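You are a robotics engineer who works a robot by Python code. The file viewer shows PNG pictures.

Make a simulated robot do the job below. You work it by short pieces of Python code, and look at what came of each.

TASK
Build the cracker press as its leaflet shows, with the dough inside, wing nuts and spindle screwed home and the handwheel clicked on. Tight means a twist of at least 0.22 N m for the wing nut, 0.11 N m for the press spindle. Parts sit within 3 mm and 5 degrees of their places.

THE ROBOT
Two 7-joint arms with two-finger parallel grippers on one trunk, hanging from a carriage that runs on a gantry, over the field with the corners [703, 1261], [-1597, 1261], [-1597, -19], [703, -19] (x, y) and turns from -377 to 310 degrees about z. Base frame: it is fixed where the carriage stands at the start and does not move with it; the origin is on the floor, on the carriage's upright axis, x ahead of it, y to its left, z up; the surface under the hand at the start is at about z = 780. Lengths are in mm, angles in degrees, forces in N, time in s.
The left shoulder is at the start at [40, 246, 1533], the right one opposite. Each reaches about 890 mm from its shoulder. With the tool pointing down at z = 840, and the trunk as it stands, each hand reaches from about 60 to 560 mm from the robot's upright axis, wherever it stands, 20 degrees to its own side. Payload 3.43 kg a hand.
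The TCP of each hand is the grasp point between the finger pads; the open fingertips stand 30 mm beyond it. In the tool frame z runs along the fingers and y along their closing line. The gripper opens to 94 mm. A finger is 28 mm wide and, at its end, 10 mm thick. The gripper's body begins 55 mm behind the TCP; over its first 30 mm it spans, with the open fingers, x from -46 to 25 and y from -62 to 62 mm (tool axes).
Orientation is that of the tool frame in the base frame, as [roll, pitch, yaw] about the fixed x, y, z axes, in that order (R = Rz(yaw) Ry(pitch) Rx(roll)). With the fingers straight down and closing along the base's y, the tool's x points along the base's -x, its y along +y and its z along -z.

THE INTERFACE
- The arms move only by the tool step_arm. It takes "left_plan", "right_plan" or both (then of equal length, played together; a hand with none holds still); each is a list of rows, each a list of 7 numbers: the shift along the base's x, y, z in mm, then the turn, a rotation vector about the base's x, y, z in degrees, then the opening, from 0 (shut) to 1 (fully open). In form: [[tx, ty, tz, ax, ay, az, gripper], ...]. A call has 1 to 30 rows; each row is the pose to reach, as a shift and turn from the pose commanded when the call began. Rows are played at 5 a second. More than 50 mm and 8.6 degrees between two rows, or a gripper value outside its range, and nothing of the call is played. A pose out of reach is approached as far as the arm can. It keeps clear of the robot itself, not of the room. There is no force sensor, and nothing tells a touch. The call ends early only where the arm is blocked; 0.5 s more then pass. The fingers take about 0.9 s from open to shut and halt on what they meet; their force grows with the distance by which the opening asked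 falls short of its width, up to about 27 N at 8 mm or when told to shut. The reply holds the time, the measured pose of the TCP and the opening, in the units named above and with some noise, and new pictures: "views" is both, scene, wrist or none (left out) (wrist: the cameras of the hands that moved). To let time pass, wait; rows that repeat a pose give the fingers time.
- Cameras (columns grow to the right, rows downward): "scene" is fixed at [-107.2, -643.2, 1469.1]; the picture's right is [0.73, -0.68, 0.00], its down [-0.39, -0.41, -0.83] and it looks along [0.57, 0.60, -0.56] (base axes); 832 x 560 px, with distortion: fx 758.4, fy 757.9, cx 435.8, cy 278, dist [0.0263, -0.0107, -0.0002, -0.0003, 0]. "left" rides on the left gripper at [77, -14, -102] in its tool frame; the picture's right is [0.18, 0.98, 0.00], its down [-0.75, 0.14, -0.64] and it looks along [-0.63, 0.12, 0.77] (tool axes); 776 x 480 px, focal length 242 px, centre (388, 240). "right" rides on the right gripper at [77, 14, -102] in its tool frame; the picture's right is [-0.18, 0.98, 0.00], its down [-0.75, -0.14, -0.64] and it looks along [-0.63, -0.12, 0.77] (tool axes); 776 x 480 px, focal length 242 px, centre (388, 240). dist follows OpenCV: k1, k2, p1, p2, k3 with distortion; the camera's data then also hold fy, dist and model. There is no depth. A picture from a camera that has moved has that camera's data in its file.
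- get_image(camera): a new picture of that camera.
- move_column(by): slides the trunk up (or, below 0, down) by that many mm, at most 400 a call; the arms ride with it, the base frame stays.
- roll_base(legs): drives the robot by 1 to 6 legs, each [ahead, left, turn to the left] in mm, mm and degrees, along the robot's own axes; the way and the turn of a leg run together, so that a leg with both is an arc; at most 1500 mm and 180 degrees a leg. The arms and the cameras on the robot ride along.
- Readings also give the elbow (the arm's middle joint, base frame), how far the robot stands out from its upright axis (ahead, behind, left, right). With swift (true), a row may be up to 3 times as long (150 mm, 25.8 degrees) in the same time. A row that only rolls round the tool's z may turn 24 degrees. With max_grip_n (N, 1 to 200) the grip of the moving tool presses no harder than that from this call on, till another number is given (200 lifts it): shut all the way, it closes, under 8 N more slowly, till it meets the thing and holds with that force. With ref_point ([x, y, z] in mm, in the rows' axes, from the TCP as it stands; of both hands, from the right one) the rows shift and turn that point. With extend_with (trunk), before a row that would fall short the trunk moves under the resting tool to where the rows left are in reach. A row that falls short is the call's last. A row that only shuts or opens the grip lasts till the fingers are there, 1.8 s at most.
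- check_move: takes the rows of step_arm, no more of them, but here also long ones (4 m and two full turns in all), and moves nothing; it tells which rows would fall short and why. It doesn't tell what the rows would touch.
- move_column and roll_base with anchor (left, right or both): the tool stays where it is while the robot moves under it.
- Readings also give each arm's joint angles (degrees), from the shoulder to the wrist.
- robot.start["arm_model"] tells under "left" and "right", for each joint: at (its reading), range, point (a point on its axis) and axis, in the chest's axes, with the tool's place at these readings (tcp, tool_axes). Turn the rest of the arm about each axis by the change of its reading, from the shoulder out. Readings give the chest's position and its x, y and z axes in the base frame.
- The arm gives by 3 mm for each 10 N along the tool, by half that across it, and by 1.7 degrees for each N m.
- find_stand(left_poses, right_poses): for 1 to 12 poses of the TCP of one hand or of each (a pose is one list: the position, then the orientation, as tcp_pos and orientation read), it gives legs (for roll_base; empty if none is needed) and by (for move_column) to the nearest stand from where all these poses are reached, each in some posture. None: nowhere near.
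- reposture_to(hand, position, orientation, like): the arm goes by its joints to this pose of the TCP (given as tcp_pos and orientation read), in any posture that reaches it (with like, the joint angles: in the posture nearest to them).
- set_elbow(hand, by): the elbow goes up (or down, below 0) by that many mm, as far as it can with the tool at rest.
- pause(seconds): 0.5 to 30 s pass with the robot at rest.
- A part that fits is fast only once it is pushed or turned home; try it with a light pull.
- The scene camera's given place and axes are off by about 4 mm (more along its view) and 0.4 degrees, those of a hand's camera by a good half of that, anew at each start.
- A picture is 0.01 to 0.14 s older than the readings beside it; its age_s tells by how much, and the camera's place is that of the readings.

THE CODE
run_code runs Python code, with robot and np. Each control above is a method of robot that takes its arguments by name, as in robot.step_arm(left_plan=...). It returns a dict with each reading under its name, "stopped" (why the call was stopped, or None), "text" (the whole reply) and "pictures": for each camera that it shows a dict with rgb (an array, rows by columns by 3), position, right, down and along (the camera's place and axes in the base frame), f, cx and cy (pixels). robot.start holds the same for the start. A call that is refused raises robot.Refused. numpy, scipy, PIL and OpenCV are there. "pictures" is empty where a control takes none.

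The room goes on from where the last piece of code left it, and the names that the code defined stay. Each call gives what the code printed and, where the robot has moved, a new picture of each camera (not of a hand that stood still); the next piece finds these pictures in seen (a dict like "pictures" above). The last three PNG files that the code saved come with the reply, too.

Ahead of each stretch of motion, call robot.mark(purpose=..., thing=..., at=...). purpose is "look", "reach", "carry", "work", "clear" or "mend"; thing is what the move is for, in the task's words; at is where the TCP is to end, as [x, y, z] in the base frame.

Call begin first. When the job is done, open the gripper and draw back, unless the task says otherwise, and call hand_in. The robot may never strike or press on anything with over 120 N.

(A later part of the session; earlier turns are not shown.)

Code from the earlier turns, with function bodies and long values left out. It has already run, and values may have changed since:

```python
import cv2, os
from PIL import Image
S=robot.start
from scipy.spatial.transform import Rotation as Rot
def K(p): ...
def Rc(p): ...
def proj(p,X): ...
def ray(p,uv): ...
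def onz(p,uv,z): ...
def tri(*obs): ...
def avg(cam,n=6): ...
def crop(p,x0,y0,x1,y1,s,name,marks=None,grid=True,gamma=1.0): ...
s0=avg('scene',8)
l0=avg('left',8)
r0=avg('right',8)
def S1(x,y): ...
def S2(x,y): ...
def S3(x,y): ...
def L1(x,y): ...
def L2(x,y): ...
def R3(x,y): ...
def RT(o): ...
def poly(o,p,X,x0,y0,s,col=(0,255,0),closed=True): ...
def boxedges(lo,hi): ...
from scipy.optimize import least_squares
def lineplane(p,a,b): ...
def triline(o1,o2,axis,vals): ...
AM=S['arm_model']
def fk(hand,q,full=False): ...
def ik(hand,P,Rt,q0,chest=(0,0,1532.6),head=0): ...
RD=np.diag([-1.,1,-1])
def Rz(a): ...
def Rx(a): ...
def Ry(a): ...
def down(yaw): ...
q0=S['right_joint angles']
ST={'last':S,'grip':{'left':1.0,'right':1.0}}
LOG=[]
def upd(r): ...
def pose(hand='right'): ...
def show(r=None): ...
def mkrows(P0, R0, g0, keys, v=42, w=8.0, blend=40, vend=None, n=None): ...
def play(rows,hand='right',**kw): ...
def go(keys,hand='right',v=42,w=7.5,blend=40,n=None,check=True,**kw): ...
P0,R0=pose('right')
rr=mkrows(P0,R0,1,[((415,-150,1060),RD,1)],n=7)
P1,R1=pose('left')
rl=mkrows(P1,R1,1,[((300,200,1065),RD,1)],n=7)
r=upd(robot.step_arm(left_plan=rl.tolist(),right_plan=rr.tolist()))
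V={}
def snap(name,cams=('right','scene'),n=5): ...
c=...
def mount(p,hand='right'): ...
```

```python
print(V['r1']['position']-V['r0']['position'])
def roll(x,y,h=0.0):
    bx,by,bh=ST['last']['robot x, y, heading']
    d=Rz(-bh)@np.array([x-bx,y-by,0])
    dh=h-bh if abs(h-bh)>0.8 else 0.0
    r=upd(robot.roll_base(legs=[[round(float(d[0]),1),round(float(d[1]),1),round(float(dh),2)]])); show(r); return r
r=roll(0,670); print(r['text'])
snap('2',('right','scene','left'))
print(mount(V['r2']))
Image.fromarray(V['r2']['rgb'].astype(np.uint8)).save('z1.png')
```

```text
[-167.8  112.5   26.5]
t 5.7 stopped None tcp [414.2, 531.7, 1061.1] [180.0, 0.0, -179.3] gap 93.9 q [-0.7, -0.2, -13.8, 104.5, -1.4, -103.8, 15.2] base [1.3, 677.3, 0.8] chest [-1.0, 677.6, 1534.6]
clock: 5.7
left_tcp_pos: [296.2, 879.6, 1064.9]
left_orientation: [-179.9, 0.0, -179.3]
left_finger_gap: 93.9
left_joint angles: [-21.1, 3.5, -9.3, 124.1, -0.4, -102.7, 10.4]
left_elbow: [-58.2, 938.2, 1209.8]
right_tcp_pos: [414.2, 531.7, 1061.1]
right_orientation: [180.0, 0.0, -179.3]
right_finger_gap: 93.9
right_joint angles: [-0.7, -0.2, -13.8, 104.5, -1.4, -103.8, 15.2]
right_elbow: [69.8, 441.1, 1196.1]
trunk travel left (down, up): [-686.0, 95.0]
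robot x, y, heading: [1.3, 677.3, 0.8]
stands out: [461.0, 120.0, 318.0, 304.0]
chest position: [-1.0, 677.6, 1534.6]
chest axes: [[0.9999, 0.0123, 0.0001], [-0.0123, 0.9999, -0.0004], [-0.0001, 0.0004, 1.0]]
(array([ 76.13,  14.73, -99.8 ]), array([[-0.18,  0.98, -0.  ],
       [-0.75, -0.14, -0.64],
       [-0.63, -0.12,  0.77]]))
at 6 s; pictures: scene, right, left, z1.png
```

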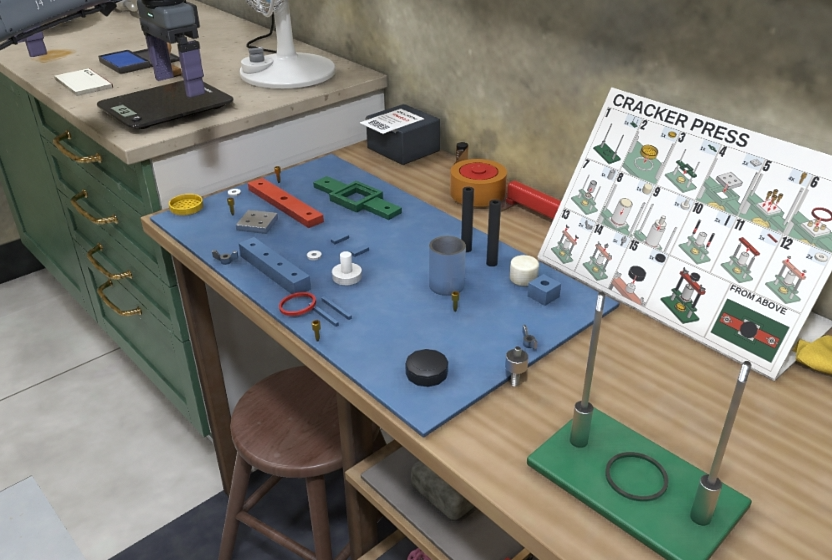

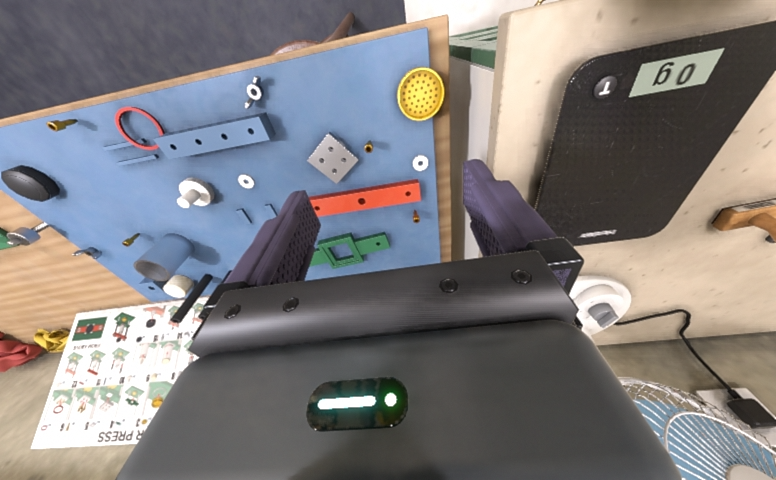

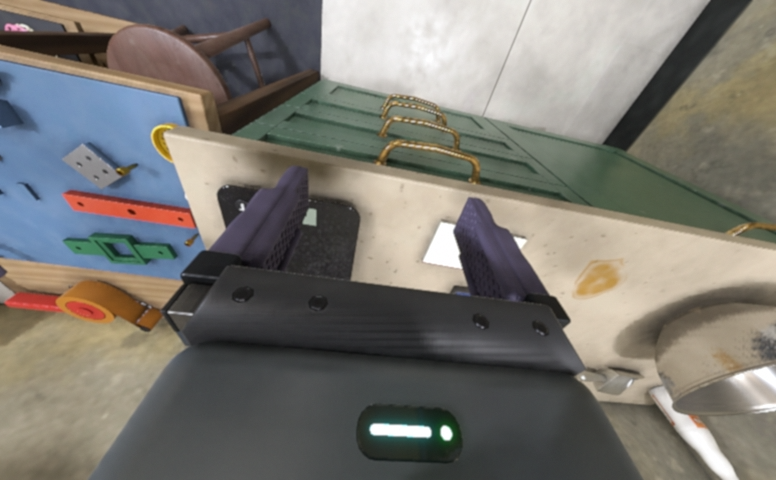

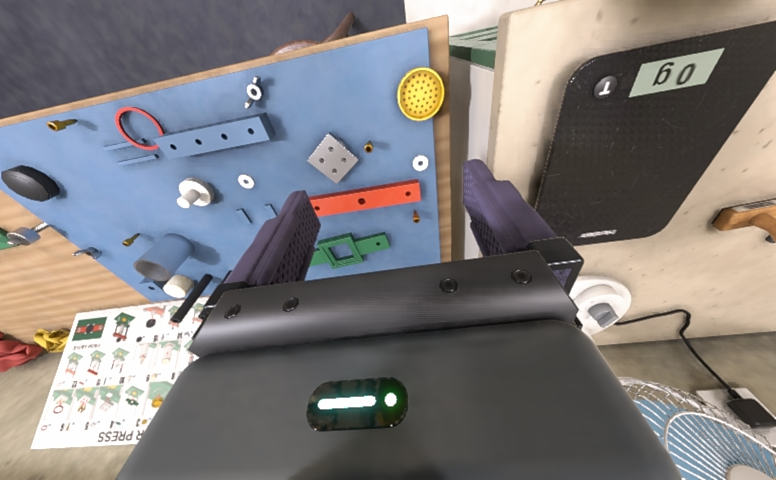

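```python
from scipy import ndimage as ndi
def blob(p,uv,rad,search=5,bright=False):
    im=p['rgb']; g=im.sum(2)/3.0
    if bright: g=-im.min(2)
    H,W=g.shape; x,y=uv
    if not(rad+search+2<x<W-rad-search-3 and rad+search+2<y<H-rad-search-3): return None
    d=ndi.gaussian_filter(g,rad*0.5)-ndi.gaussian_filter(g,rad*1.3)
    xi,yi=int(round(x)),int(round(y)); w=d[yi-search:yi+search+1,xi-search:xi+search+1]
    j=np.unravel_index(w.argmin(),w.shape); c=np.array([xi-search+j[1],yi-search+j[0]],float)
    for it in range(5):
        gx,gy=np.meshgrid(np.arange(-rad-2.5,rad+2.51,.25),np.arange(-rad-2.5,rad+2.51,.25)); rr=np.hypot(gx,gy)
        v=ndi.map_coordinates(g,[gy+c[1],gx+c[0]],order=1)
        bg=np.median(v[(rr>rad+1)&(rr<rad+2.5)]); mn=v[rr<rad].min()
        wt=np.clip(((bg-v)/(bg-mn+1e-6)-0.25)/0.35,0,1)*(rr<rad+1.2)
        if wt.sum()==0: return None
        c=c+[(wt*gx).sum()/wt.sum(),(wt*gy).sum()/wt.sum()]
    return c
F={}
for k,(u,z,rad,br) in {'rack1':(S1(901,681),808,4.2,0),'rack2':(S1(821,624),808,4.2,0),'rack3':(S1(746,570),808,4.2,0),'rack4':(S1(672,517),808,4.2,0),
 'bar1':(S1(982,347),797,4.6,0),'bar2':(S1(845,262),797,6,0),'bar3':(S1(716,183),797,4.6,0),
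 'die1':(S1(715,398),793,4.2,0),'die2':(S1(644,388),793,4.2,0),'die3':(S1(673,355),793,4.2,0),'die4':(S1(742,361),793,4.2,0),
 'w1':(S1(1010,571),786,4.2,0),'w2':(S1(570,226),786,4.2,0),'blk':(S2(904,619),808,5.5,0),'sh1':(S1(1081,173),793,4.5,0),'sh2':((390.5,207),793,4.5,0),'nut1':(S1(522,581),795,4,0)}.items():
    F[k]=dict(X=onz(s0,u,z),rad=rad)
OB={}
def detect(views,keys=None,search=5,corr=None):
    tiles=[]
    for vn in views:
        p=V[vn] if corr is None else corr(vn); row=[]
        for k in (keys or F):
            X=F[k]['X']; uv=proj(p,X)[0]; dep=(X-p['position'])@p['along']
            rad=max(1.8,F[k]['rad']*p['f']/max(dep,1))
            c=blob(p,uv,rad,search) if dep>0 and rad<25 else None
            if c is not None:
                OB[(vn,k)]=c; h=max(10,rad*2.2); t=crop(p,c[0]-h,c[1]-h,c[0]+h,c[1]+h,40/h,None,[c],False); t=cv2.resize(t,(80,80))
            else: t=np.zeros((80,80,3),np.uint8); OB.pop((vn,k),None)
            cv2.putText(t,vn+' '+k,(1,10),0,0.35,(255,255,0),1); row.append(t)
        tiles.append(np.hstack(row))
    Image.fromarray(np.vstack(tiles)).save('det.png')
detect(['s2','l0','l1','l2','r0','r1','r2'],search=6)
```

```text
at 6 s; pictures: det.png
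```

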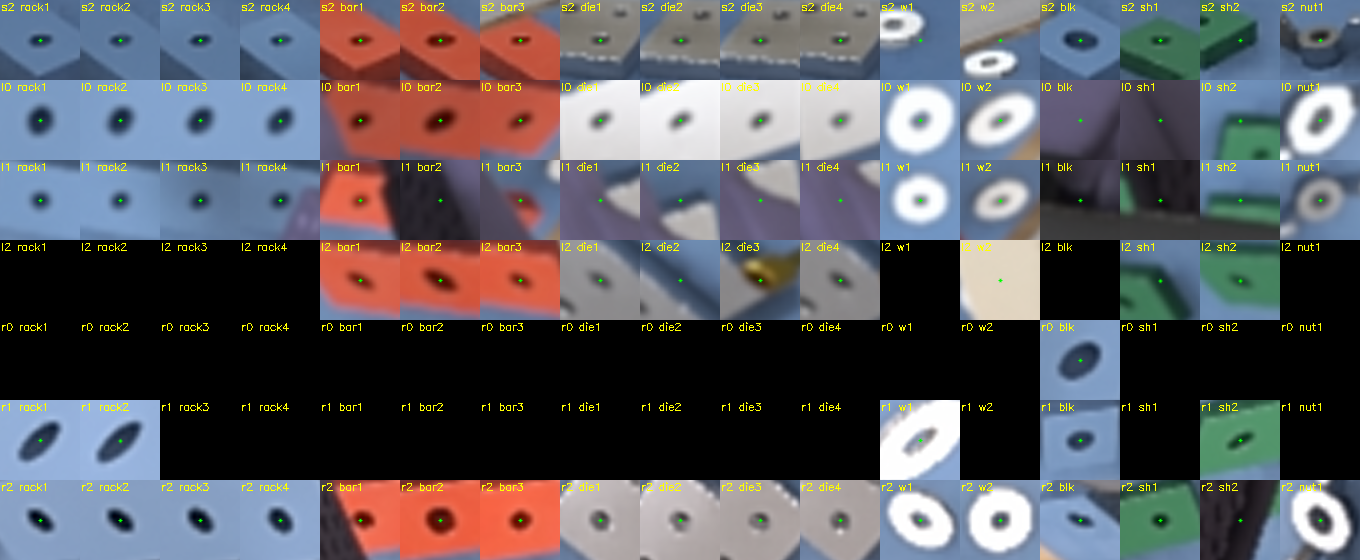

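```python
for k,u in {'die2':S1(644,388),'die3':S1(673,355),'die4':S1(742,361),'die1':S1(715,398),'w1':S1(1010,571),'w2':S1(570,226)}.items():
    c=blob(V['s2'],u,2.0,1); print(k,u,c); OB[('s2',k)]=c if np.linalg.norm(c-u)<0.6 else np.array(u)
for b in ['s2 sh2','s2 nut1','l0 blk','l0 sh1','l0 sh2','l1 bar2','l1 bar3','l1 die1','l1 die2','l1 die3','l1 die4','l1 blk','l1 sh1','l1 sh2','l2 die2','l2 die3','l2 w2','l2 sh1','r2 sh2','r2 bar1','r1 w1','l1 bar1']:
    OB.pop(tuple(b.split()),None)
CAL={'scene':np.zeros(7),'right':np.zeros(7),'left':np.zeros(7)}; PV={}
def apply(p,c,v=None):
    q=dict(p); R=Rc(p); pos=p['position']+R.T@c[:3]; R=Rot.from_rotvec(c[3:6],degrees=True).as_matrix().T@R
    if v is not None: pos=pos+v[:3]; R=R@Rot.from_rotvec(v[3:6],degrees=True).as_matrix().T
    q['position']=pos; q['right'],q['down'],q['along']=R
    q['f']=p['f']*(1+c[6]/100)
    if 'fy' in p: q['fy']=p['fy']*(1+c[6]/100)
    return q
def C(vn):
    p=V[vn]; return apply(p,CAL[p['cam']],PV.get(vn))
FLAT=[['rack1','rack2','rack3','rack4'],['bar1','bar2','bar3'],['die1','die2','die3','die4'],['w1','w2'],['sh1','sh2']]
EXTRA=[]
def BA(sv=0.5,sr=0.05,sf=0.05,spx=0.2,verbose=True):
    views=sorted({v for v,k in OB}); hv=[v for v in views if V[v]['cam']!='scene']; keys=[k for k in F if sum(1 for o in OB if o[1]==k)>=1]
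    byv={v:[k for k in keys if (v,k) in OB] for v in views}; ki={k:i for i,k in enumerate(keys)}
    U={v:np.array([OB[(v,k)] for k in byv[v]]) for v in views}; I={v:[ki[k] for k in byv[v]] for v in views}
    cams=['scene','right','left']; X0=np.array([F[k]['X'] for k in keys])
    x0=np.r_[np.concatenate([CAL[c] for c in cams]),np.concatenate([PV.get(v,np.zeros(6)) for v in hv]),X0.ravel()]
    pri=np.r_[[4,4,6,.4,.4,.4,sf],[2,2,2,.22,.22,.22,sf]*2]
    def un(x): return {c:x[7*i:7*i+7] for i,c in enumerate(cams)},{v:x[21+6*i:27+6*i] for i,v in enumerate(hv)},x[21+6*len(hv):].reshape(-1,3)
    def res(x,det=False):
        cal,pv,X=un(x); out=[]; D={}
        for v in views:
            e=proj(apply(V[v],cal[V[v]['cam']],pv.get(v)),X[I[v]])-U[v]; out.append(e.ravel()/spx); D[v]=e
        if det: return D
        out.append(x[:21]/pri)
        for v in hv: out.append(pv[v]/[sv,sv,sv,sr,sr,sr])
        for g in FLAT:
            z=np.array([X[ki[k],2] for k in g if k in ki])
            if len(z)>1: out.append((z-z.mean())/0.1)
        out.append((X-X0).ravel()/100)
        for fn in EXTRA: out.append(np.atleast_1d(fn(cal,pv,lambda k:X[ki[k]])))
        return np.concatenate(out)
    s=least_squares(res,x0,loss='soft_l1',f_scale=2.0,x_scale='jac')
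    cal,pv,X=un(s.x); CAL.update(cal); PV.update(pv)
    for k in keys: F[k]['X']=X[ki[k]].copy()
    cov=np.linalg.pinv(s.jac.T@s.jac); sd=np.sqrt(np.diag(cov))
    if verbose:
        print('cost',s.cost,'n',len(s.fun),len(s.x))
        for i,c in enumerate(cams): print(c,cal[c],'sd',sd[7*i:7*i+7])
        D=res(s.x,True)
        for v in views:
            e=np.linalg.norm(D[v],axis=1); print(v,len(e),'rms %.2f'%np.sqrt((e**2).mean()),[(k,round(a,1)) for k,a in zip(byv[v],e) if a>0.6],pv.get(v,''))
    return s
s=BA()
for k in F: print(k,F[k]['X'])
```

```text
die2 (247.0909090909091, 220.54545454545456) [247.33 220.73]
die3 (252.36363636363637, 214.54545454545456) [252.55 214.72]
die4 (264.9090909090909, 215.63636363636363) [265.02 215.98]
die1 (260.0, 222.36363636363637) [260.05 222.5 ]
w1 (313.6363636363636, 253.8181818181818) [313.59 253.91]
w2 (233.63636363636363, 191.0909090909091) [233.12 188.28]
cost 239.5831756775772 n 247 108
scene [-2.39 10.09 -2.31  0.73  0.16 -0.84 -0.  ] sd [2.32 3.12 2.26 0.17 0.12 0.14 0.05]
right [ 1.87 -0.1  -1.13 -0.53 -0.18  0.16  0.  ] sd [1.65 1.57 1.49 0.21 0.08 0.07 0.05]
left [-1.84  1.27  0.58  0.65  0.01 -0.36 -0.  ] sd [1.65 1.64 1.49 0.24 0.08 0.07 0.05]
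l0 14 rms 0.18 [] [ 0.55  0.07 -0.61 -0.01 -0.03  0.01]
l1 7 rms 0.16 [] [-0.4   0.48  0.15  0.07  0.01  0.01]
l2 6 rms 3.60 [('die1', np.float64(6.4)), ('die4', np.float64(6.1))] [-0.   -0.72  0.43 -0.09  0.04 -0.  ]
r0 1 rms 0.08 [] [-0.04 -0.36 -0.23 -0.03  0.01 -0.01]
r1 4 rms 0.12 [] [ 0.11  0.01  0.31  0.02 -0.02 -0.  ]
r2 15 rms 0.80 [('bar2', np.float64(2.1)), ('bar3', np.float64(2.0)), ('die1', np.float64(0.6)), ('die4', np.float64(0.7))] [-0.1   0.5  -0.02 -0.   -0.01  0.  ]
s2 15 rms 0.26 [] 
rack1 [404.18 223.03 811.64]
rack2 [404.22 263.16 811.54]
rack3 [404.05 303.63 811.57]
rack4 [403.94 343.96 811.58]
bar1 [541.96 380.93 805.43]
bar2 [541.92 461.12 805.39]
bar3 [541.59 540.75 805.35]
die1 [465.48 421.07 796.97]
die2 [451.18 440.16 797.09]
die3 [470.69 454.37 797.06]
die4 [484.97 435.39 796.98]
w1 [480.13 280.11 790.41]
w2 [499.56 570.14 790.42]
blk [673.45 -57.21 815.5 ]
sh1 [646.21 471.23 800.49]
sh2 [665.37 308.99 800.54]
nut1 [362.81 365.29 796.66]
at 6 s; pictures: none, as the robot has not moved
```

```python
for b in ['l2 die1','l2 die4']: OB.pop(tuple(b.split()),None)
FLAT=[['rack1','rack2','rack3','rack4']]
s=BA()
for k in F: print(k,F[k]['X'])
crop(V['r2'],290,40,470,280,6,'z1.png'); crop(V['s2'],230,150,420,250,7,'z2.png')
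```

```text
cost 14.344022293330138 n 232 108
scene [-1.36  0.88 -2.71  0.31  0.07 -0.52 -0.  ] sd [2.29 2.63 2.22 0.14 0.11 0.11 0.05]
right [ 0.93  2.21 -1.29 -0.19 -0.09  0.16 -0.  ] sd [1.54 1.69 1.52 0.16 0.08 0.07 0.05]
left [-0.66 -1.96  1.42  0.17  0.03 -0.31 -0.  ] sd [1.49 1.71 1.55 0.17 0.09 0.06 0.05]
l0 14 rms 0.09 [] [ 0.14 -0.09 -0.21 -0.03 -0.   -0.  ]
l1 7 rms 0.11 [] [-0.09  0.06  0.08  0.01  0.    0.02]
l2 4 rms 0.05 [] [-0.06 -0.02 -0.01  0.    0.   -0.01]
r0 1 rms 0.11 [] [-0.27 -0.32 -0.33 -0.03  0.02 -0.  ]
r1 4 rms 0.06 [] [ 0.36  0.4   0.27  0.05 -0.02 -0.02]
r2 15 rms 0.10 [] [-0.03 -0.02  0.2  -0.02 -0.01  0.01]
s2 15 rms 0.10 [] 
rack1 [403.72 223.35 813.78]
rack2 [403.7  263.3  813.74]
rack3 [403.62 303.39 813.74]
rack4 [403.53 343.42 813.75]
bar1 [543.19 383.57 803.7 ]
bar2 [543.05 463.36 803.8 ]
bar3 [542.79 543.11 803.66]
die1 [464.68 419.68 799.47]
die2 [450.52 439.09 799.69]
die3 [470.04 453.43 799.09]
die4 [484.01 433.84 799.57]
w1 [479.46 280.22 792.18]
w2 [499.15 569.17 791.89]
blk [673.17 -56.79 815.15]
sh1 [646.05 470.57 799.95]
sh2 [666.29 311.79 799.4 ]
nut1 [362.78 364.43 798.59]
at 6 s; pictures: z1.png, z2.png
```

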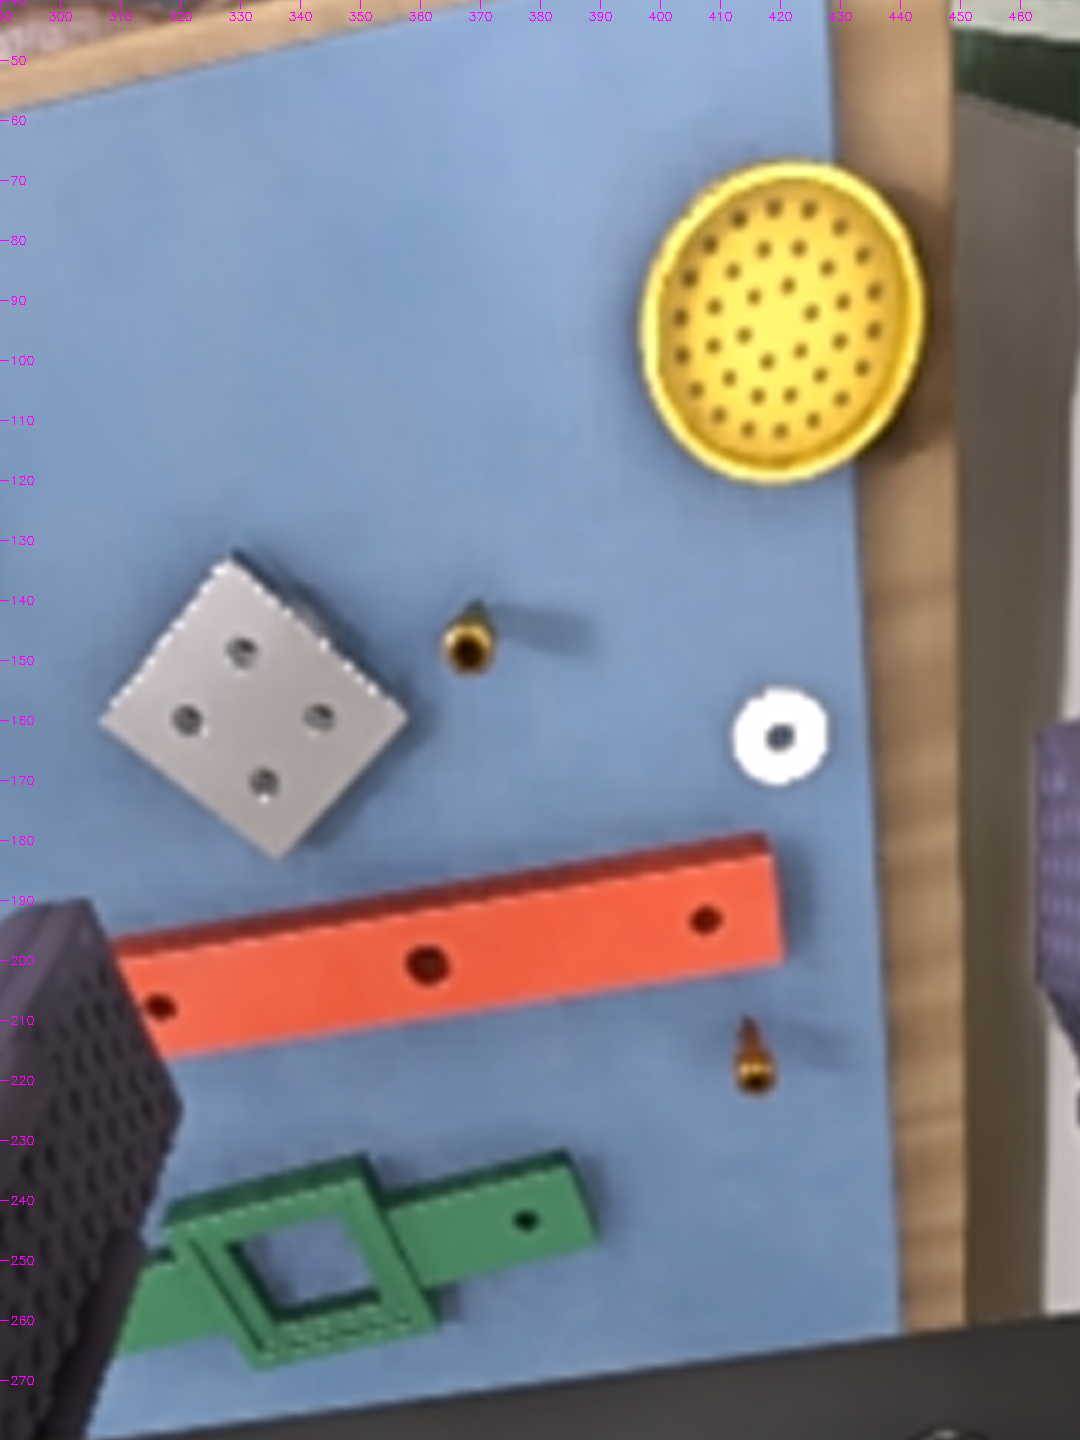

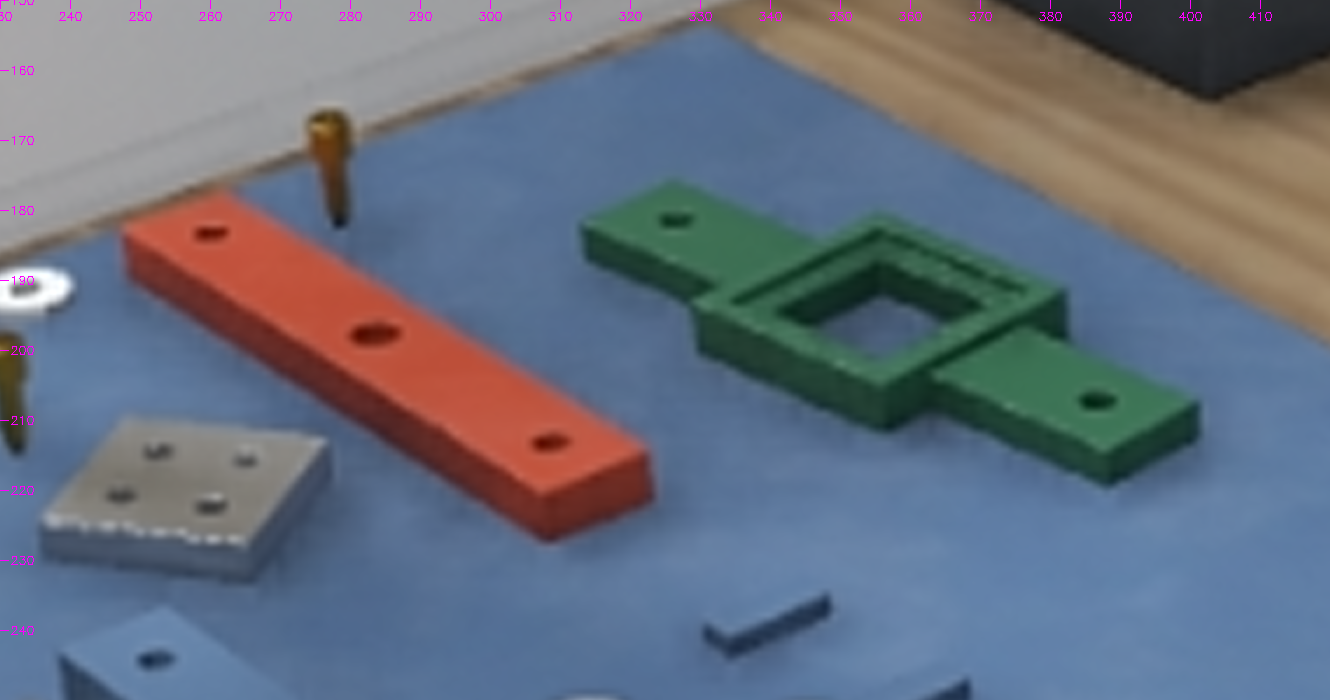

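```python
FLAT=[['rack1','rack2','rack3','rack4'],['bar1','bar2','bar3'],['die1','die2','die3','die4'],['w1','w2'],['sh1','sh2']]
s=BA(verbose=False)
# nominal mount of right camera in tool frame (mean of readings so far)
ms=[mount(V[v]) for v in ('r0','r1','r2')]
MR=Rot.from_matrix([m[1] for m in ms]).mean().as_matrix(); print(np.round(MR,4), np.mean([m[0] for m in ms],0))
for m in ms: print(Rot.from_matrix(m[1].T@MR).as_rotvec(degrees=True))
MP=np.array([77,14.3,-101.7])
def toolcam(p=None,cal=None):
    q=dict(position=MP.copy(),right=MR[0],down=MR[1],along=MR[2],f=242.1,cx=388.,cy=240.)
    if p is not None: q['rgb']=p['rgb']
    return apply(q,CAL['right'] if cal is None else cal)
tc=toolcam(V['r2']); print(tc['position'])
ims=[]
for (x0,y0,sg) in [(245,175,-1),(445,145,1)]:
    o=crop(tc,x0,y0,x0+85,y0+115,8,None,gamma=0.55)
    for e in boxedges([-14,sg*47,0],[14,sg*57,30]): poly(o,tc,e,x0,y0,8)
    ims.append(o)
Image.fromarray(np.hstack(ims)).save('z1.png')
print('top edge',triline((C('s2'),(500/4,601/4),(1110/4,430/4)),(C('r2'),(499,30),(491,160)),0,[350,500,650]))
crop(V['r2'],440,0,540,180,6,'z2.png')
```

```text
[[-0.18  0.98  0.  ]
 [-0.75 -0.14 -0.64]
 [-0.63 -0.12  0.77]] [  76.42   15.1  -100.93]
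[-0.07 -0.03 -0.  ]
[0.16 0.04 0.  ]
[-0.08 -0.01  0.  ]
[  75.96   14.91 -104.07]
top edge [array([350.  , 636.06, 902.06]), array([500.  , 642.55, 898.21]), array([650.  , 649.03, 894.36])]
at 6 s; pictures: z1.png, z2.png
```

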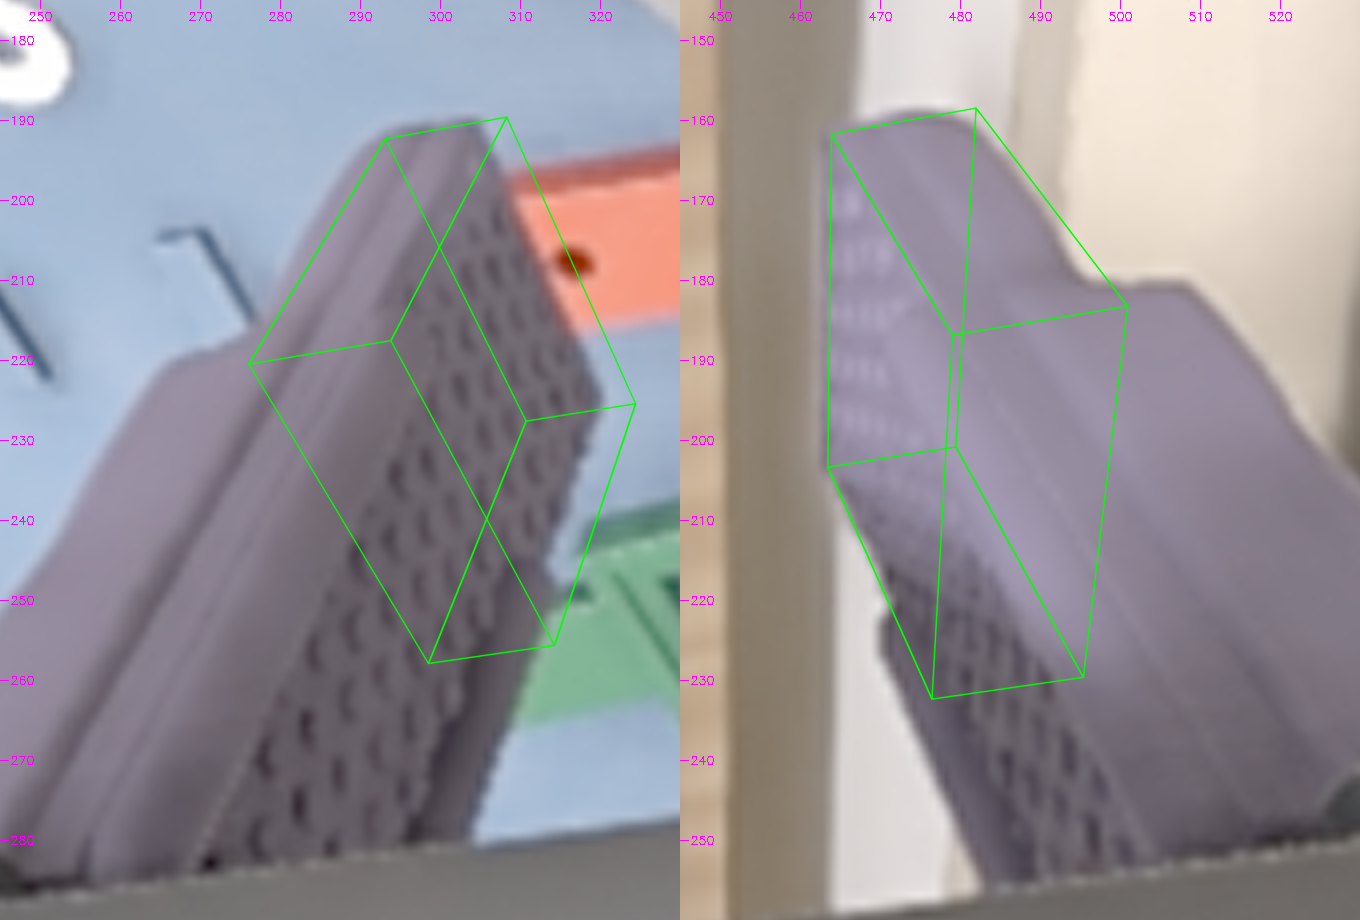

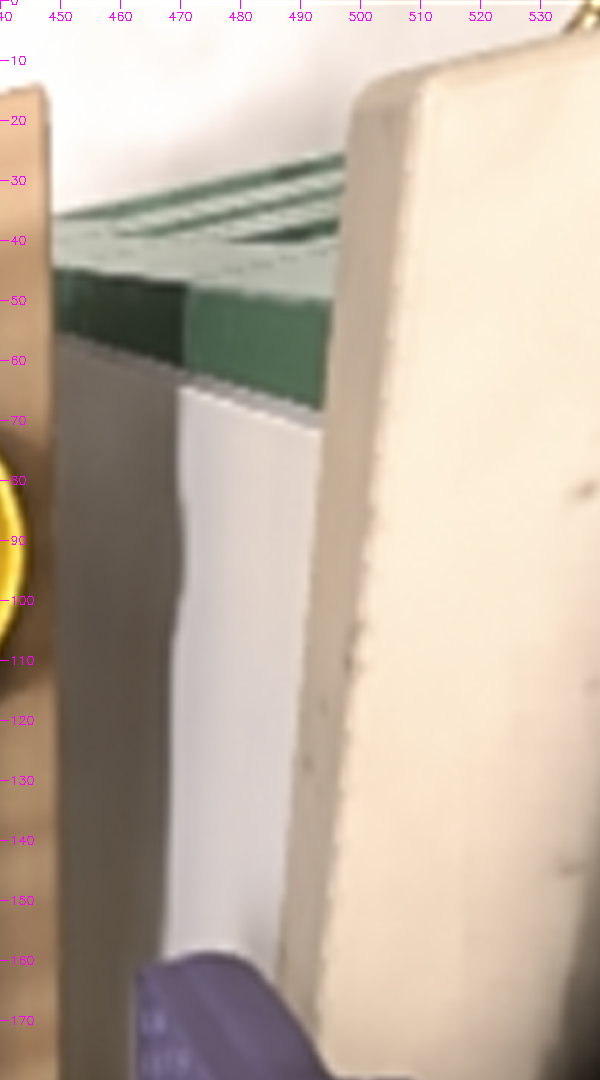

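```python
print('top edge',triline((C('s2'),(500/4,601/4),(1110/4,430/4)),(C('r2'),(508,20),(494,160)),0,[350,500,650]))
def edges(p,uv,nrm,w=2.5,pol=None,sig=0.5,thr=4.0):
    im=p['rgb']; H,W=im.shape[:2]; t=np.arange(-w-1.5,w+1.51,0.125)
    xs=uv[:,0,None]+nrm[:,0,None]*t; ys=uv[:,1,None]+nrm[:,1,None]*t
    tg=np.stack([-nrm[:,1],nrm[:,0]],1)
    v=np.mean([np.stack([ndi.map_coordinates(im[...,c],[ys+o*tg[:,1,None],xs+o*tg[:,0,None]],order=1,mode='nearest') for c in range(3)],-1) for o in (-.5,0,.5)],0)
    g=ndi.gaussian_filter1d(v,sig*8,axis=1,order=1,mode='nearest')*8
    m=np.linalg.norm(g,axis=2) if pol is None else g@(np.array(pol,float)/np.linalg.norm(pol))
    m2=m.copy(); m2[:,np.abs(t)>w]=-1e9
    j=m2.argmax(1); i=np.arange(len(j)); pk=m[i,j]
    ok=(pk>thr)&(np.abs(t[j])<w-0.1)&(uv[:,0]>2)&(uv[:,0]<W-3)&(uv[:,1]>2)&(uv[:,1]<H-3)
    a,b,c=m[i,j-1],pk,m[i,j+1]; off=t[j]+0.125*np.clip(0.5*(a-c)/(a-2*b+c-1e-9),-1,1)
    return uv+nrm*off[:,None],ok
def normals(uv):
    tg=np.gradient(uv,axis=0); tg/=np.linalg.norm(tg,axis=1)[:,None]+1e-12; return np.stack([tg[:,1],-tg[:,0]],1)
def circ(c,r,a0=0,a1=360,n=None,R=None):
    n=n or max(8,int(abs(a1-a0)/6)); a=np.radians(np.linspace(a0,a1,n)); X=np.stack([r*np.cos(a),r*np.sin(a),0*a],1)
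    return np.array(c,float)+(X if R is None else X@R.T)
def seg(a,b,n=20): return np.linspace(np.array(a,float),np.array(b,float),n)
def sil(p,c,r,z0,z1,side,n=20,axis=None):
    ax=np.array([0,0,1.]) if axis is None else np.array(axis)/np.linalg.norm(axis)
    c=np.array([c[0],c[1],0.]) if len(c)==2 else np.array(c,float)
    d=p['position']-c; d-=ax*(d@ax); D=np.linalg.norm(d); d/=D; e=np.cross(ax,d)
    q=c+r*(d*(r/D)+side*e*np.sqrt(max(0,1-(r/D)**2)))
    return seg(q+ax*z0,q+ax*z1,n)
def az(p,c): return np.degrees(np.arctan2(p['position'][1]-c[1],p['position'][0]-c[0]))
def fit(model,x0,ws=(3,2,1.2),prior=None,name='fit.png',scale=None,pad=12,gamma=0.8,size=650,verbose=True,thr=4.0):
    # model(x)-> list of (view, Nx3 curve[, polarity])
    x=np.array(x0,float); x0=x.copy()
    for w in ws:
        M=[]
        for it in model(x):
            p,X=it[:2]; uv=proj(p,X); nr=normals(uv); e,ok=edges(p,uv,nr,w,it[2] if len(it)>2 else None,thr=thr)
            if 'mask' in p:
                ok&=~p['mask'][np.clip(np.round(e[:,1]).astype(int),0,p['mask'].shape[0]-1),np.clip(np.round(e[:,0]).astype(int),0,p['mask'].shape[1]-1)]
            M.append((e,nr,ok))
        def res(x):
            o=[(((proj(it[0],it[1])-e)*nr).sum(1))[ok] for it,(e,nr,ok) in zip(model(x),M)]
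            if prior is not None: o.append(0.3*(x-x0)/np.array(prior,float))
            return np.concatenate(o)
        s=least_squares(res,x,loss='cauchy',f_scale=0.3); x=s.x
    sd=np.sqrt(np.diag(np.linalg.pinv(s.jac.T@s.jac)))*0.3
    if verbose: print('fit',x,'sd',sd,'n',len(s.fun),'med %.2f'%np.median(np.abs(s.fun)))
    if name: overlay(model(x),name,M,pad,gamma,size)
    return x
def overlay(items,name,M=None,pad=12,gamma=0.8,size=650):
    groups={}
    for i,it in enumerate(items): groups.setdefault(id(it[0]['rgb']),[]).append(i)
    ims=[]
    for g in groups.values():
        p=items[g[0]][0]; uv=np.vstack([proj(p,items[i][1]) for i in g]); lo=np.maximum(uv.min(0)-pad,0); hi=np.minimum(uv.max(0)+pad,p['rgb'].shape[1::-1])
        s=min(size/max(hi-lo),14); o=crop(p,lo[0],lo[1],hi[0],hi[1],s,None,gamma=gamma)
        for i in g:
            poly(o,p,items[i][1],lo[0],lo[1],s,(0,255,0),False)
            if M is not None:
                for e in M[i][0][M[i][2]]: cv2.circle(o,(int((e[0]-lo[0])*s),int((e[1]-lo[1])*s)),1,(255,0,0),-1)
        ims.append(o)
    h=max(i.shape[0] for i in ims); Image.fromarray(np.hstack([np.pad(i,((0,h-i.shape[0]),(0,4),(0,0))) for i in ims])).save(name)
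a,b=C('r2'),C('s2')
X,e=tri((a,(420.5,93.5)),(b,np.array(S1(304,279)))); print(X,e)
def m(x):
    c=[x[0],x[1],x[2]]; A=az(b,c)
    return [(a,circ(c,x[3])),(b,circ(c,x[3],A+95,A+265)),(b,circ([x[0],x[1],x[4]],x[3],A-80,A+80))]
tray=fit(m,[X[0],X[1],X[2],29,788],name='z1.png')
a1,a0=C('r1'),C('r0')
X,e=tri((a1,(263,174)),(b,np.array(S3(633,979)))); print(X,e)
def m(x):
    c=[x[0],x[1],x[2]]; A=az(b,c); B=az(a1,c); D=az(a0,c)
    return [(b,circ(c,x[3],A+95,A+265)),(b,circ(c,x[4],A-85,A+85)),(a1,circ(c,x[3],B+95,B+265)),(a1,circ(c,x[4],B-85,B+85)),(a0,circ(c,x[3],-90,90)),(a0,circ(c,x[4],-20,90))]
ring=fit(m,[X[0],X[1],X[2],34,30],ws=(2,1.5,1),name='z2.png',size=450)
```

```text
top edge [array([350.  , 643.78, 898.66]), array([500.  , 645.28, 897.  ]), array([650.  , 646.79, 895.35])]
[403.77 577.43 801.78] [array([-0.2,  0.9]), array([-0.6,  0.2])]
fit [405.11 577.42 799.32  30.35 789.53] sd [0.1  0.1  0.25 0.07 0.22] n 113 med 0.15
[ 469.7  -367.28  795.1 ] [array([-0.1,  0.9]), array([-1. ,  0.7])]
fit [ 470.37 -367.07  797.7    35.08   30.6 ] sd [0.09 0.09 0.19 0.1  0.1 ] n 143 med 0.22
at 6 s; pictures: z1.png, z2.png
```

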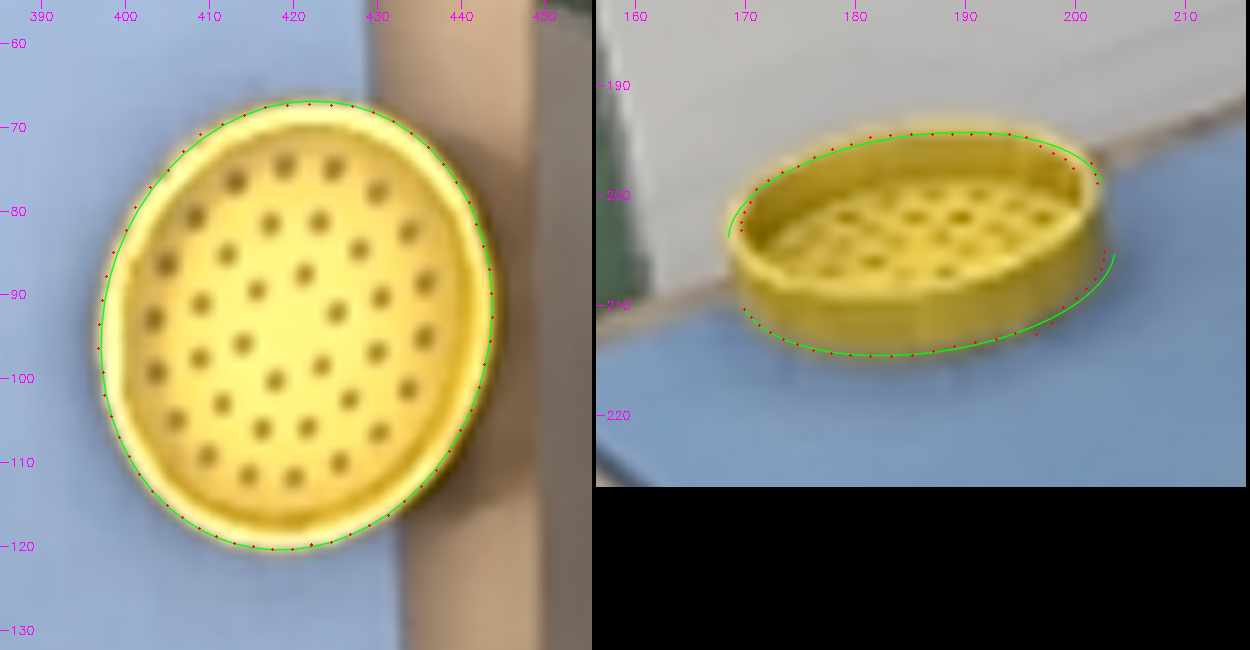

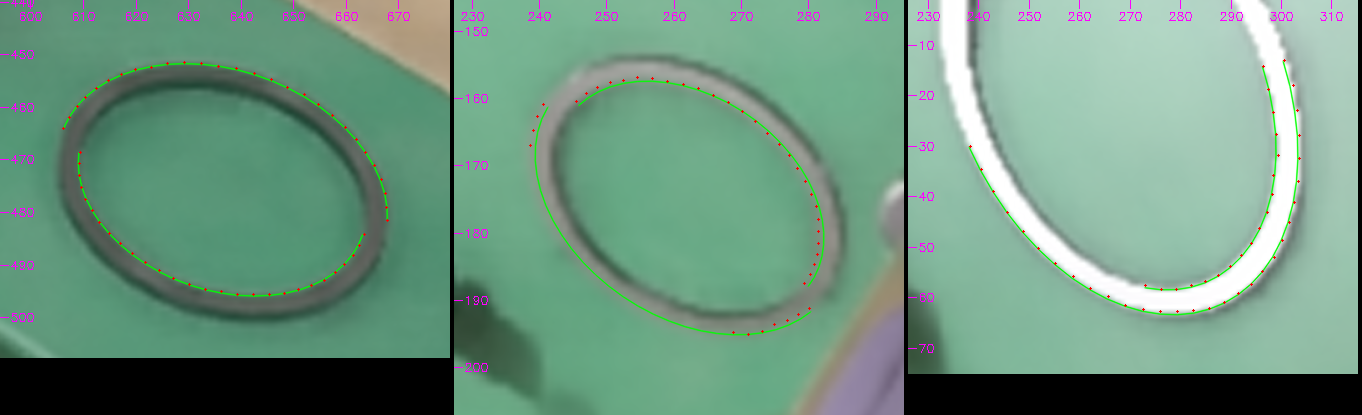

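```python
def op(mm): return float(np.clip(mm/94.0,0,1))
go([((404.5,575,930),RD,op(76)),((404.5,577.4,862),RD,op(76))]); print(ST['chk'])
snap('3'); print(mount(V['r3'])[0])
detect(['r3'],search=4)
```

```text
t 7.9 stopped None tcp [404.1, 577.0, 860.3] [-179.9, -0.1, 179.7] gap 75.4 q [4.5, -2.1, -20.9, 65.9, 1.2, -70.8, 20.7] base [1.3, 677.6, 0.8] chest [-0.7, 678.2, 1533.8]
every row is in reach
[  77.76   15.42 -101.29]
at 8 s; pictures: scene, right, det.png
```

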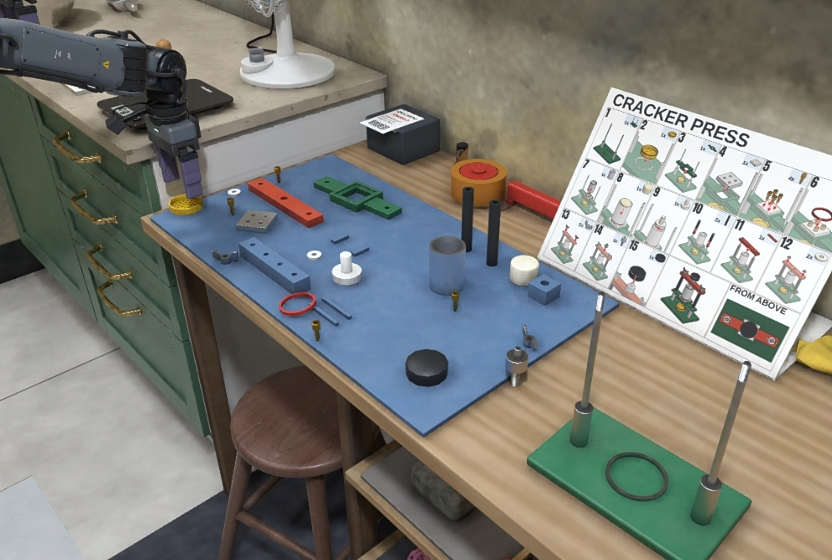

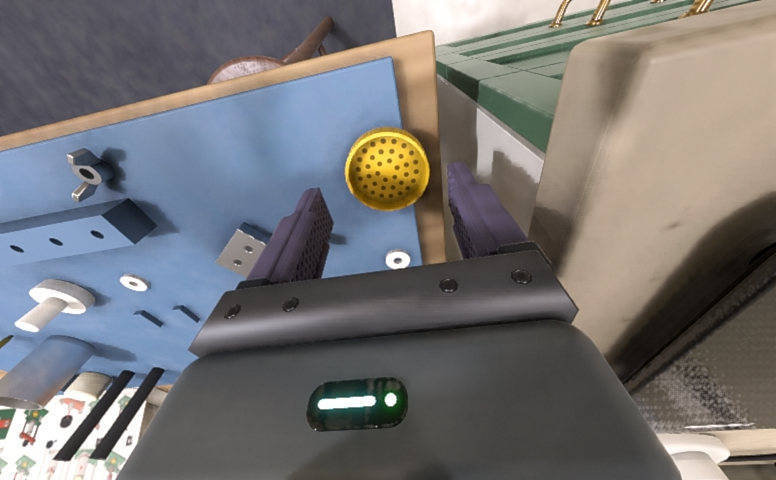

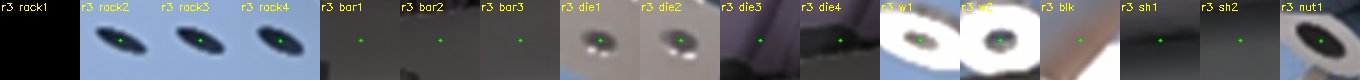

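```python
for k in ['bar1','bar2','bar3','die3','die4','blk','sh1','sh2','die1','die2','nut1']: OB.pop(('r3',k),None)
s=BA()
def tcam(vn,off):
    q=toolcam(V[vn]); q['position']=np.array(off,float); return q
FV=['r0','r1','r2','r3']
def fm(x,FV=FV):
    out=[]
    for vn in FV:
        q=tcam(vn,x[:3]); g=V[vn]['read']['right_finger_gap']/2+x[3]; hw=x[4]
        out.append((q,seg([-9,-g,30],[10,-g,30],14)))
        out.append((q,seg([-hw,-g,8],[-hw,-g,26],12)))
        out.append((q,seg([hw,-g-2.5,30],[hw,-g-6,30],6)))
        if g>22:
            out.append((q,seg([-9,g,30],[10,g,30],14)))
            out.append((q,seg([-hw,g,14],[-hw,g,26],8)))
        out.append((q,seg([hw,g+2.5,30],[hw,g+6,30],6)))
    return out
fx_=fit(fm,[76.5,16,-102,0.5,13.5],ws=(3,2,1.5),prior=[5,5,5,1,1],name=None)
overlay(fm(fx_,['r3']),'z1.png',size=1300,gamma=0.6)
```

```text
cost 18.91256007844839 n 259 114
scene [-0.6  -0.13 -3.16  0.23 -0.   -0.43 -0.  ] sd [2.14 2.24 2.17 0.11 0.09 0.1  0.05]
right [ 0.56  2.29 -0.95 -0.08 -0.    0.17 -0.01] sd [1.45 1.7  1.47 0.13 0.07 0.05 0.05]
left [-0.07 -2.22  1.3   0.22  0.05 -0.31 -0.  ] sd [1.43 1.72 1.5  0.16 0.06 0.06 0.05]
l0 14 rms 0.08 [] [ 0.16 -0.05 -0.24 -0.02  0.    0.  ]
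l1 7 rms 0.13 [] [-0.07  0.07  0.1   0.02  0.    0.03]
l2 4 rms 0.05 [] [-0.13 -0.03 -0.   -0.    0.   -0.02]
r0 1 rms 0.13 [] [-0.33 -0.39 -0.41 -0.04  0.03 -0.  ]
r1 4 rms 0.08 [] [ 0.35  0.48  0.15  0.05 -0.02 -0.01]
r2 15 rms 0.12 [] [-0.44  0.32  0.65 -0.02 -0.    0.01]
r3 5 rms 0.07 [] [ 0.5  -0.38 -0.19  0.01 -0.02 -0.  ]
s2 15 rms 0.13 [] 
Traceback (most recent call last):
  File "code17", line 19, in <module>
    fx_=fit(fm,[76.5,16,-102,0.5,13.5],ws=(3,2,1.5),prior=[5,5,5,1,1],name=None)
  File "code15", line 42, in fit
    s=least_squares(res,x,loss='cauchy',f_scale=0.3); x=s.x
  File "code15", line 39, in res
    o=[(((proj(it[0],it[1])-e)*nr).sum(1))[ok] for it,(e,nr,ok) in zip(model(x),M)]
          ~~~~~~~~~~~~~~~~~^~
ValueError: operands could not be broadcast together with shapes (6,2) (14,2)
at 8 s; pictures: none, as the robot has not moved
```

```python
def fm(x,FV=FV):
    out=[]
    for vn in FV:
        q=tcam(vn,x[:3]); g0=V[vn]['read']['right_finger_gap']/2; g=g0+x[3]; hw=x[4]
        out.append((q,seg([-9,-g,30],[10,-g,30],14)))
        out.append((q,seg([-hw,-g,8],[-hw,-g,26],12)))
        out.append((q,seg([hw,-g-2.5,30],[hw,-g-6,30],6)))
        if g0>22:
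            out.append((q,seg([-9,g,30],[10,g,30],14)))
            out.append((q,seg([-hw,g,14],[-hw,g,26],8)))
        out.append((q,seg([hw,g+2.5,30],[hw,g+6,30],6)))
    return out
fx_=fit(fm,[76.5,16,-102,0.5,13.5],ws=(3,2,1.5),prior=[5,5,5,1,1],name=None)
overlay(fm(fx_,['r3']),'z1.png',size=1300,gamma=0.6)
```

```text
fit [  76.48   16.07 -104.81    1.17   12.45] sd [0.38 0.08 0.67 0.23 0.1 ] n 194 med 0.12
at 8 s; pictures: z1.png
```

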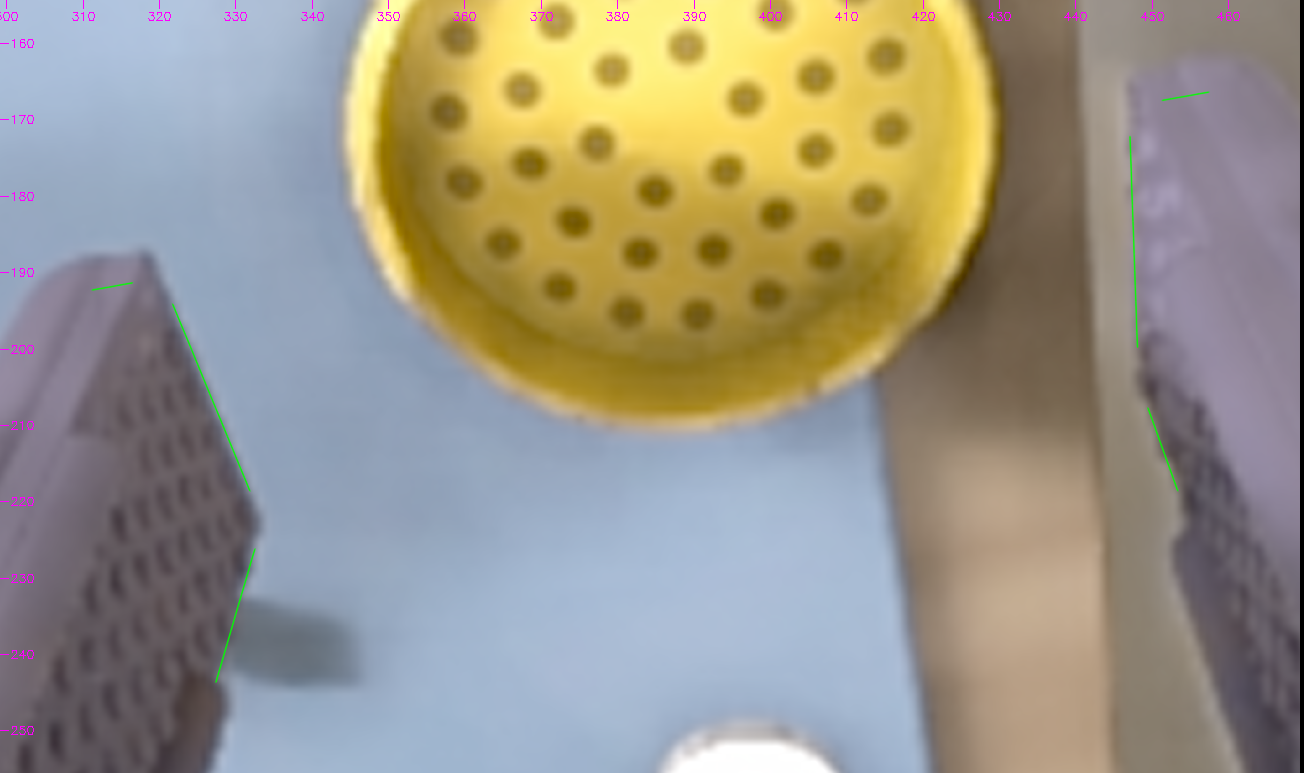

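```python
for zc in (-102,-104,-106):
    q=tcam('r3',[76.5,16.07,zc])
    print(zc,[onz(q,(300+a/7.65,154.4+b/7.65),30) for a,b in [(146,250),(261,525),(1128,80),(1140,385),(100,255),(1200,55)]])
def fm(x,FV=FV):
    out=[]
    for vn in FV:
        q=tcam(vn,x[:3]); g0=V[vn]['read']['right_finger_gap']/2; g=g0+x[3]; hw=x[4]; hf=x[5]
        out.append((q,seg([-9,-g,30],[10,-g,30],14)))
        out.append((q,seg([-hw,-g,8],[-hw,-g,26],12)))
        out.append((q,seg([hf,-g-2,30],[hf,-g-5,30],6)))
        if g0>22:
            out.append((q,seg([-9,g,30],[10,g,30],14)))
            out.append((q,seg([-hw,g,14],[-hw,g,26],8)))
        out.append((q,seg([hf,g+3.5,30],[hf,g+6,30],6)))
    return out
a,b,c=C('r2'),C('s2'),C('r3')
def m(x):
    cc=[x[0],x[1],x[2]]; A=az(b,cc); B=az(c,cc)
    return [(a,circ(cc,x[3])),(c,circ(cc,x[3],B+70,B+290)),(c,circ([x[0],x[1],x[4]],x[3],B-50,B+50)),(b,circ([x[0],x[1],x[4]],x[3],A-60,A+60))]
tray=fit(m,[404.5,577.4,801,30,789],ws=(2,1.5,1),name='z1.png',size=450)
print(c['position'],toolcam()['position'])
```

```text
-102 [array([ 16.17, -37.54,  30.  ]), array([-11.01, -37.4 ,  30.  ]), array([15.71, 38.76, 30.  ]), array([-11. ,  38.9,  30. ]), array([ 16.44, -41.26,  30.  ]), array([16.64, 44.  , 30.  ])]
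-104 [array([ 15.26, -38.36,  30.  ]), array([-12.34, -38.21,  30.  ]), array([14.79, 39.11, 30.  ]), array([-12.33,  39.25,  30.  ]), array([ 15.53, -42.13,  30.  ]), array([15.73, 44.42, 30.  ])]
-106 [array([ 14.34, -39.17,  30.  ]), array([-13.66, -39.02,  30.  ]), array([13.87, 39.45, 30.  ]), array([-13.65,  39.59,  30.  ]), array([ 14.62, -43.  ,  30.  ]), array([14.83, 44.85, 30.  ])]
Traceback (most recent call last):
  File "code19", line 21, in <module>
    tray=fit(m,[404.5,577.4,801,30,789],ws=(2,1.5,1),name='z1.png',size=450)
  File "code15", line 42, in fit
    s=least_squares(res,x,loss='cauchy',f_scale=0.3); x=s.x
  File "code15", line 39, in res
    o=[(((proj(it[0],it[1])-e)*nr).sum(1))[ok] for it,(e,nr,ok) in zip(model(x),M)]
          ~~~~~~~~~~~~~~~~~^~
ValueError: operands could not be broadcast together with shapes (20,2) (19,2)
at 8 s; pictures: none, as the robot has not moved
```

```python
def circ(c,r,a0=0,a1=360,n=None,R=None):
    n=n or max(8,int(round(abs(a1-a0)/6+0.01))); a=np.radians(np.linspace(a0,a1,n)); X=np.stack([r*np.cos(a),r*np.sin(a),0*a],1)
    return np.array(c,float)+(X if R is None else X@R.T)
MP=np.array([77,14.2,-101.8])
OFF=dict(v=np.array([75.5,16.1,-104.5]),sd=np.array([0.7,0.15,0.8]))
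EXTRA[:]=[lambda cal,pv,X:(MP+MR.T@cal['right'][:3]-OFF['v'])/OFF['sd']]
s=BA(verbose=False); print(CAL,toolcam()['position'])
def tcp(vn):
    p=C(vn); t=toolcam(); R=Rc(p).T@Rc(t); return p['position']-R@t['position'],R
a,b,c=C('r2'),C('s2'),C('r3')
tray=fit(m,[404.5,577.4,801,30,789],ws=(2,1.5,1),name='z1.png',size=450)
for v in ['r0','r1','r2','r3']: print(tcp(v)[0],Rot.from_matrix(tcp(v)[1]).as_euler('xyz',degrees=True),V[v]['read']['right_tcp_pos'])
for k in F: print(k,F[k]['X'])
```

```text
{'scene': array([-1.26, -0.84, -2.31,  0.25, -0.01, -0.44, -0.  ]), 'right': array([ 2.12,  2.51, -1.29, -0.09, -0.01,  0.16, -0.01]), 'left': array([ 1.14, -1.69,  1.31,  0.2 ,  0.06, -0.31, -0.  ])} [  75.53   16.08 -104.4 ]
fit [404.15 579.43 799.64  30.43 789.74] sd [0.1  0.06 0.35 0.07 0.2 ] n 131 med 0.15
[ 580.58 -262.45 1033.05] [ 179.86   -0.   -180.  ] [580.0, -263.4, 1033.2]
[ 413.59 -149.39 1060.26] [-179.99    0.08  179.99] [413.3, -150.5, 1061.0]
[ 414.64  532.65 1059.75] [ 179.94    0.01 -179.29] [414.2, 531.7, 1061.1]
[404.2  578.42 859.76] [179.97   0.06 179.98] [404.1, 577.0, 860.3]
rack1 [403.34 225.4  814.02]
rack2 [403.25 265.35 814.01]
rack3 [403.19 305.42 814.  ]
rack4 [403.08 345.44 814.01]
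bar1 [542.72 385.68 803.86]
bar2 [542.55 465.47 803.89]
bar3 [542.22 545.23 803.87]
die1 [464.16 421.75 799.69]
die2 [450.03 441.22 799.71]
die3 [469.44 455.39 799.66]
die4 [483.51 435.94 799.7 ]
w1 [479.08 282.33 792.05]
w2 [498.62 571.51 792.02]
blk [673.29 -54.68 814.41]
sh1 [645.75 472.83 799.58]
sh2 [665.84 313.97 799.55]
nut1 [362.28 366.41 798.92]
at 8 s; pictures: z1.png
```

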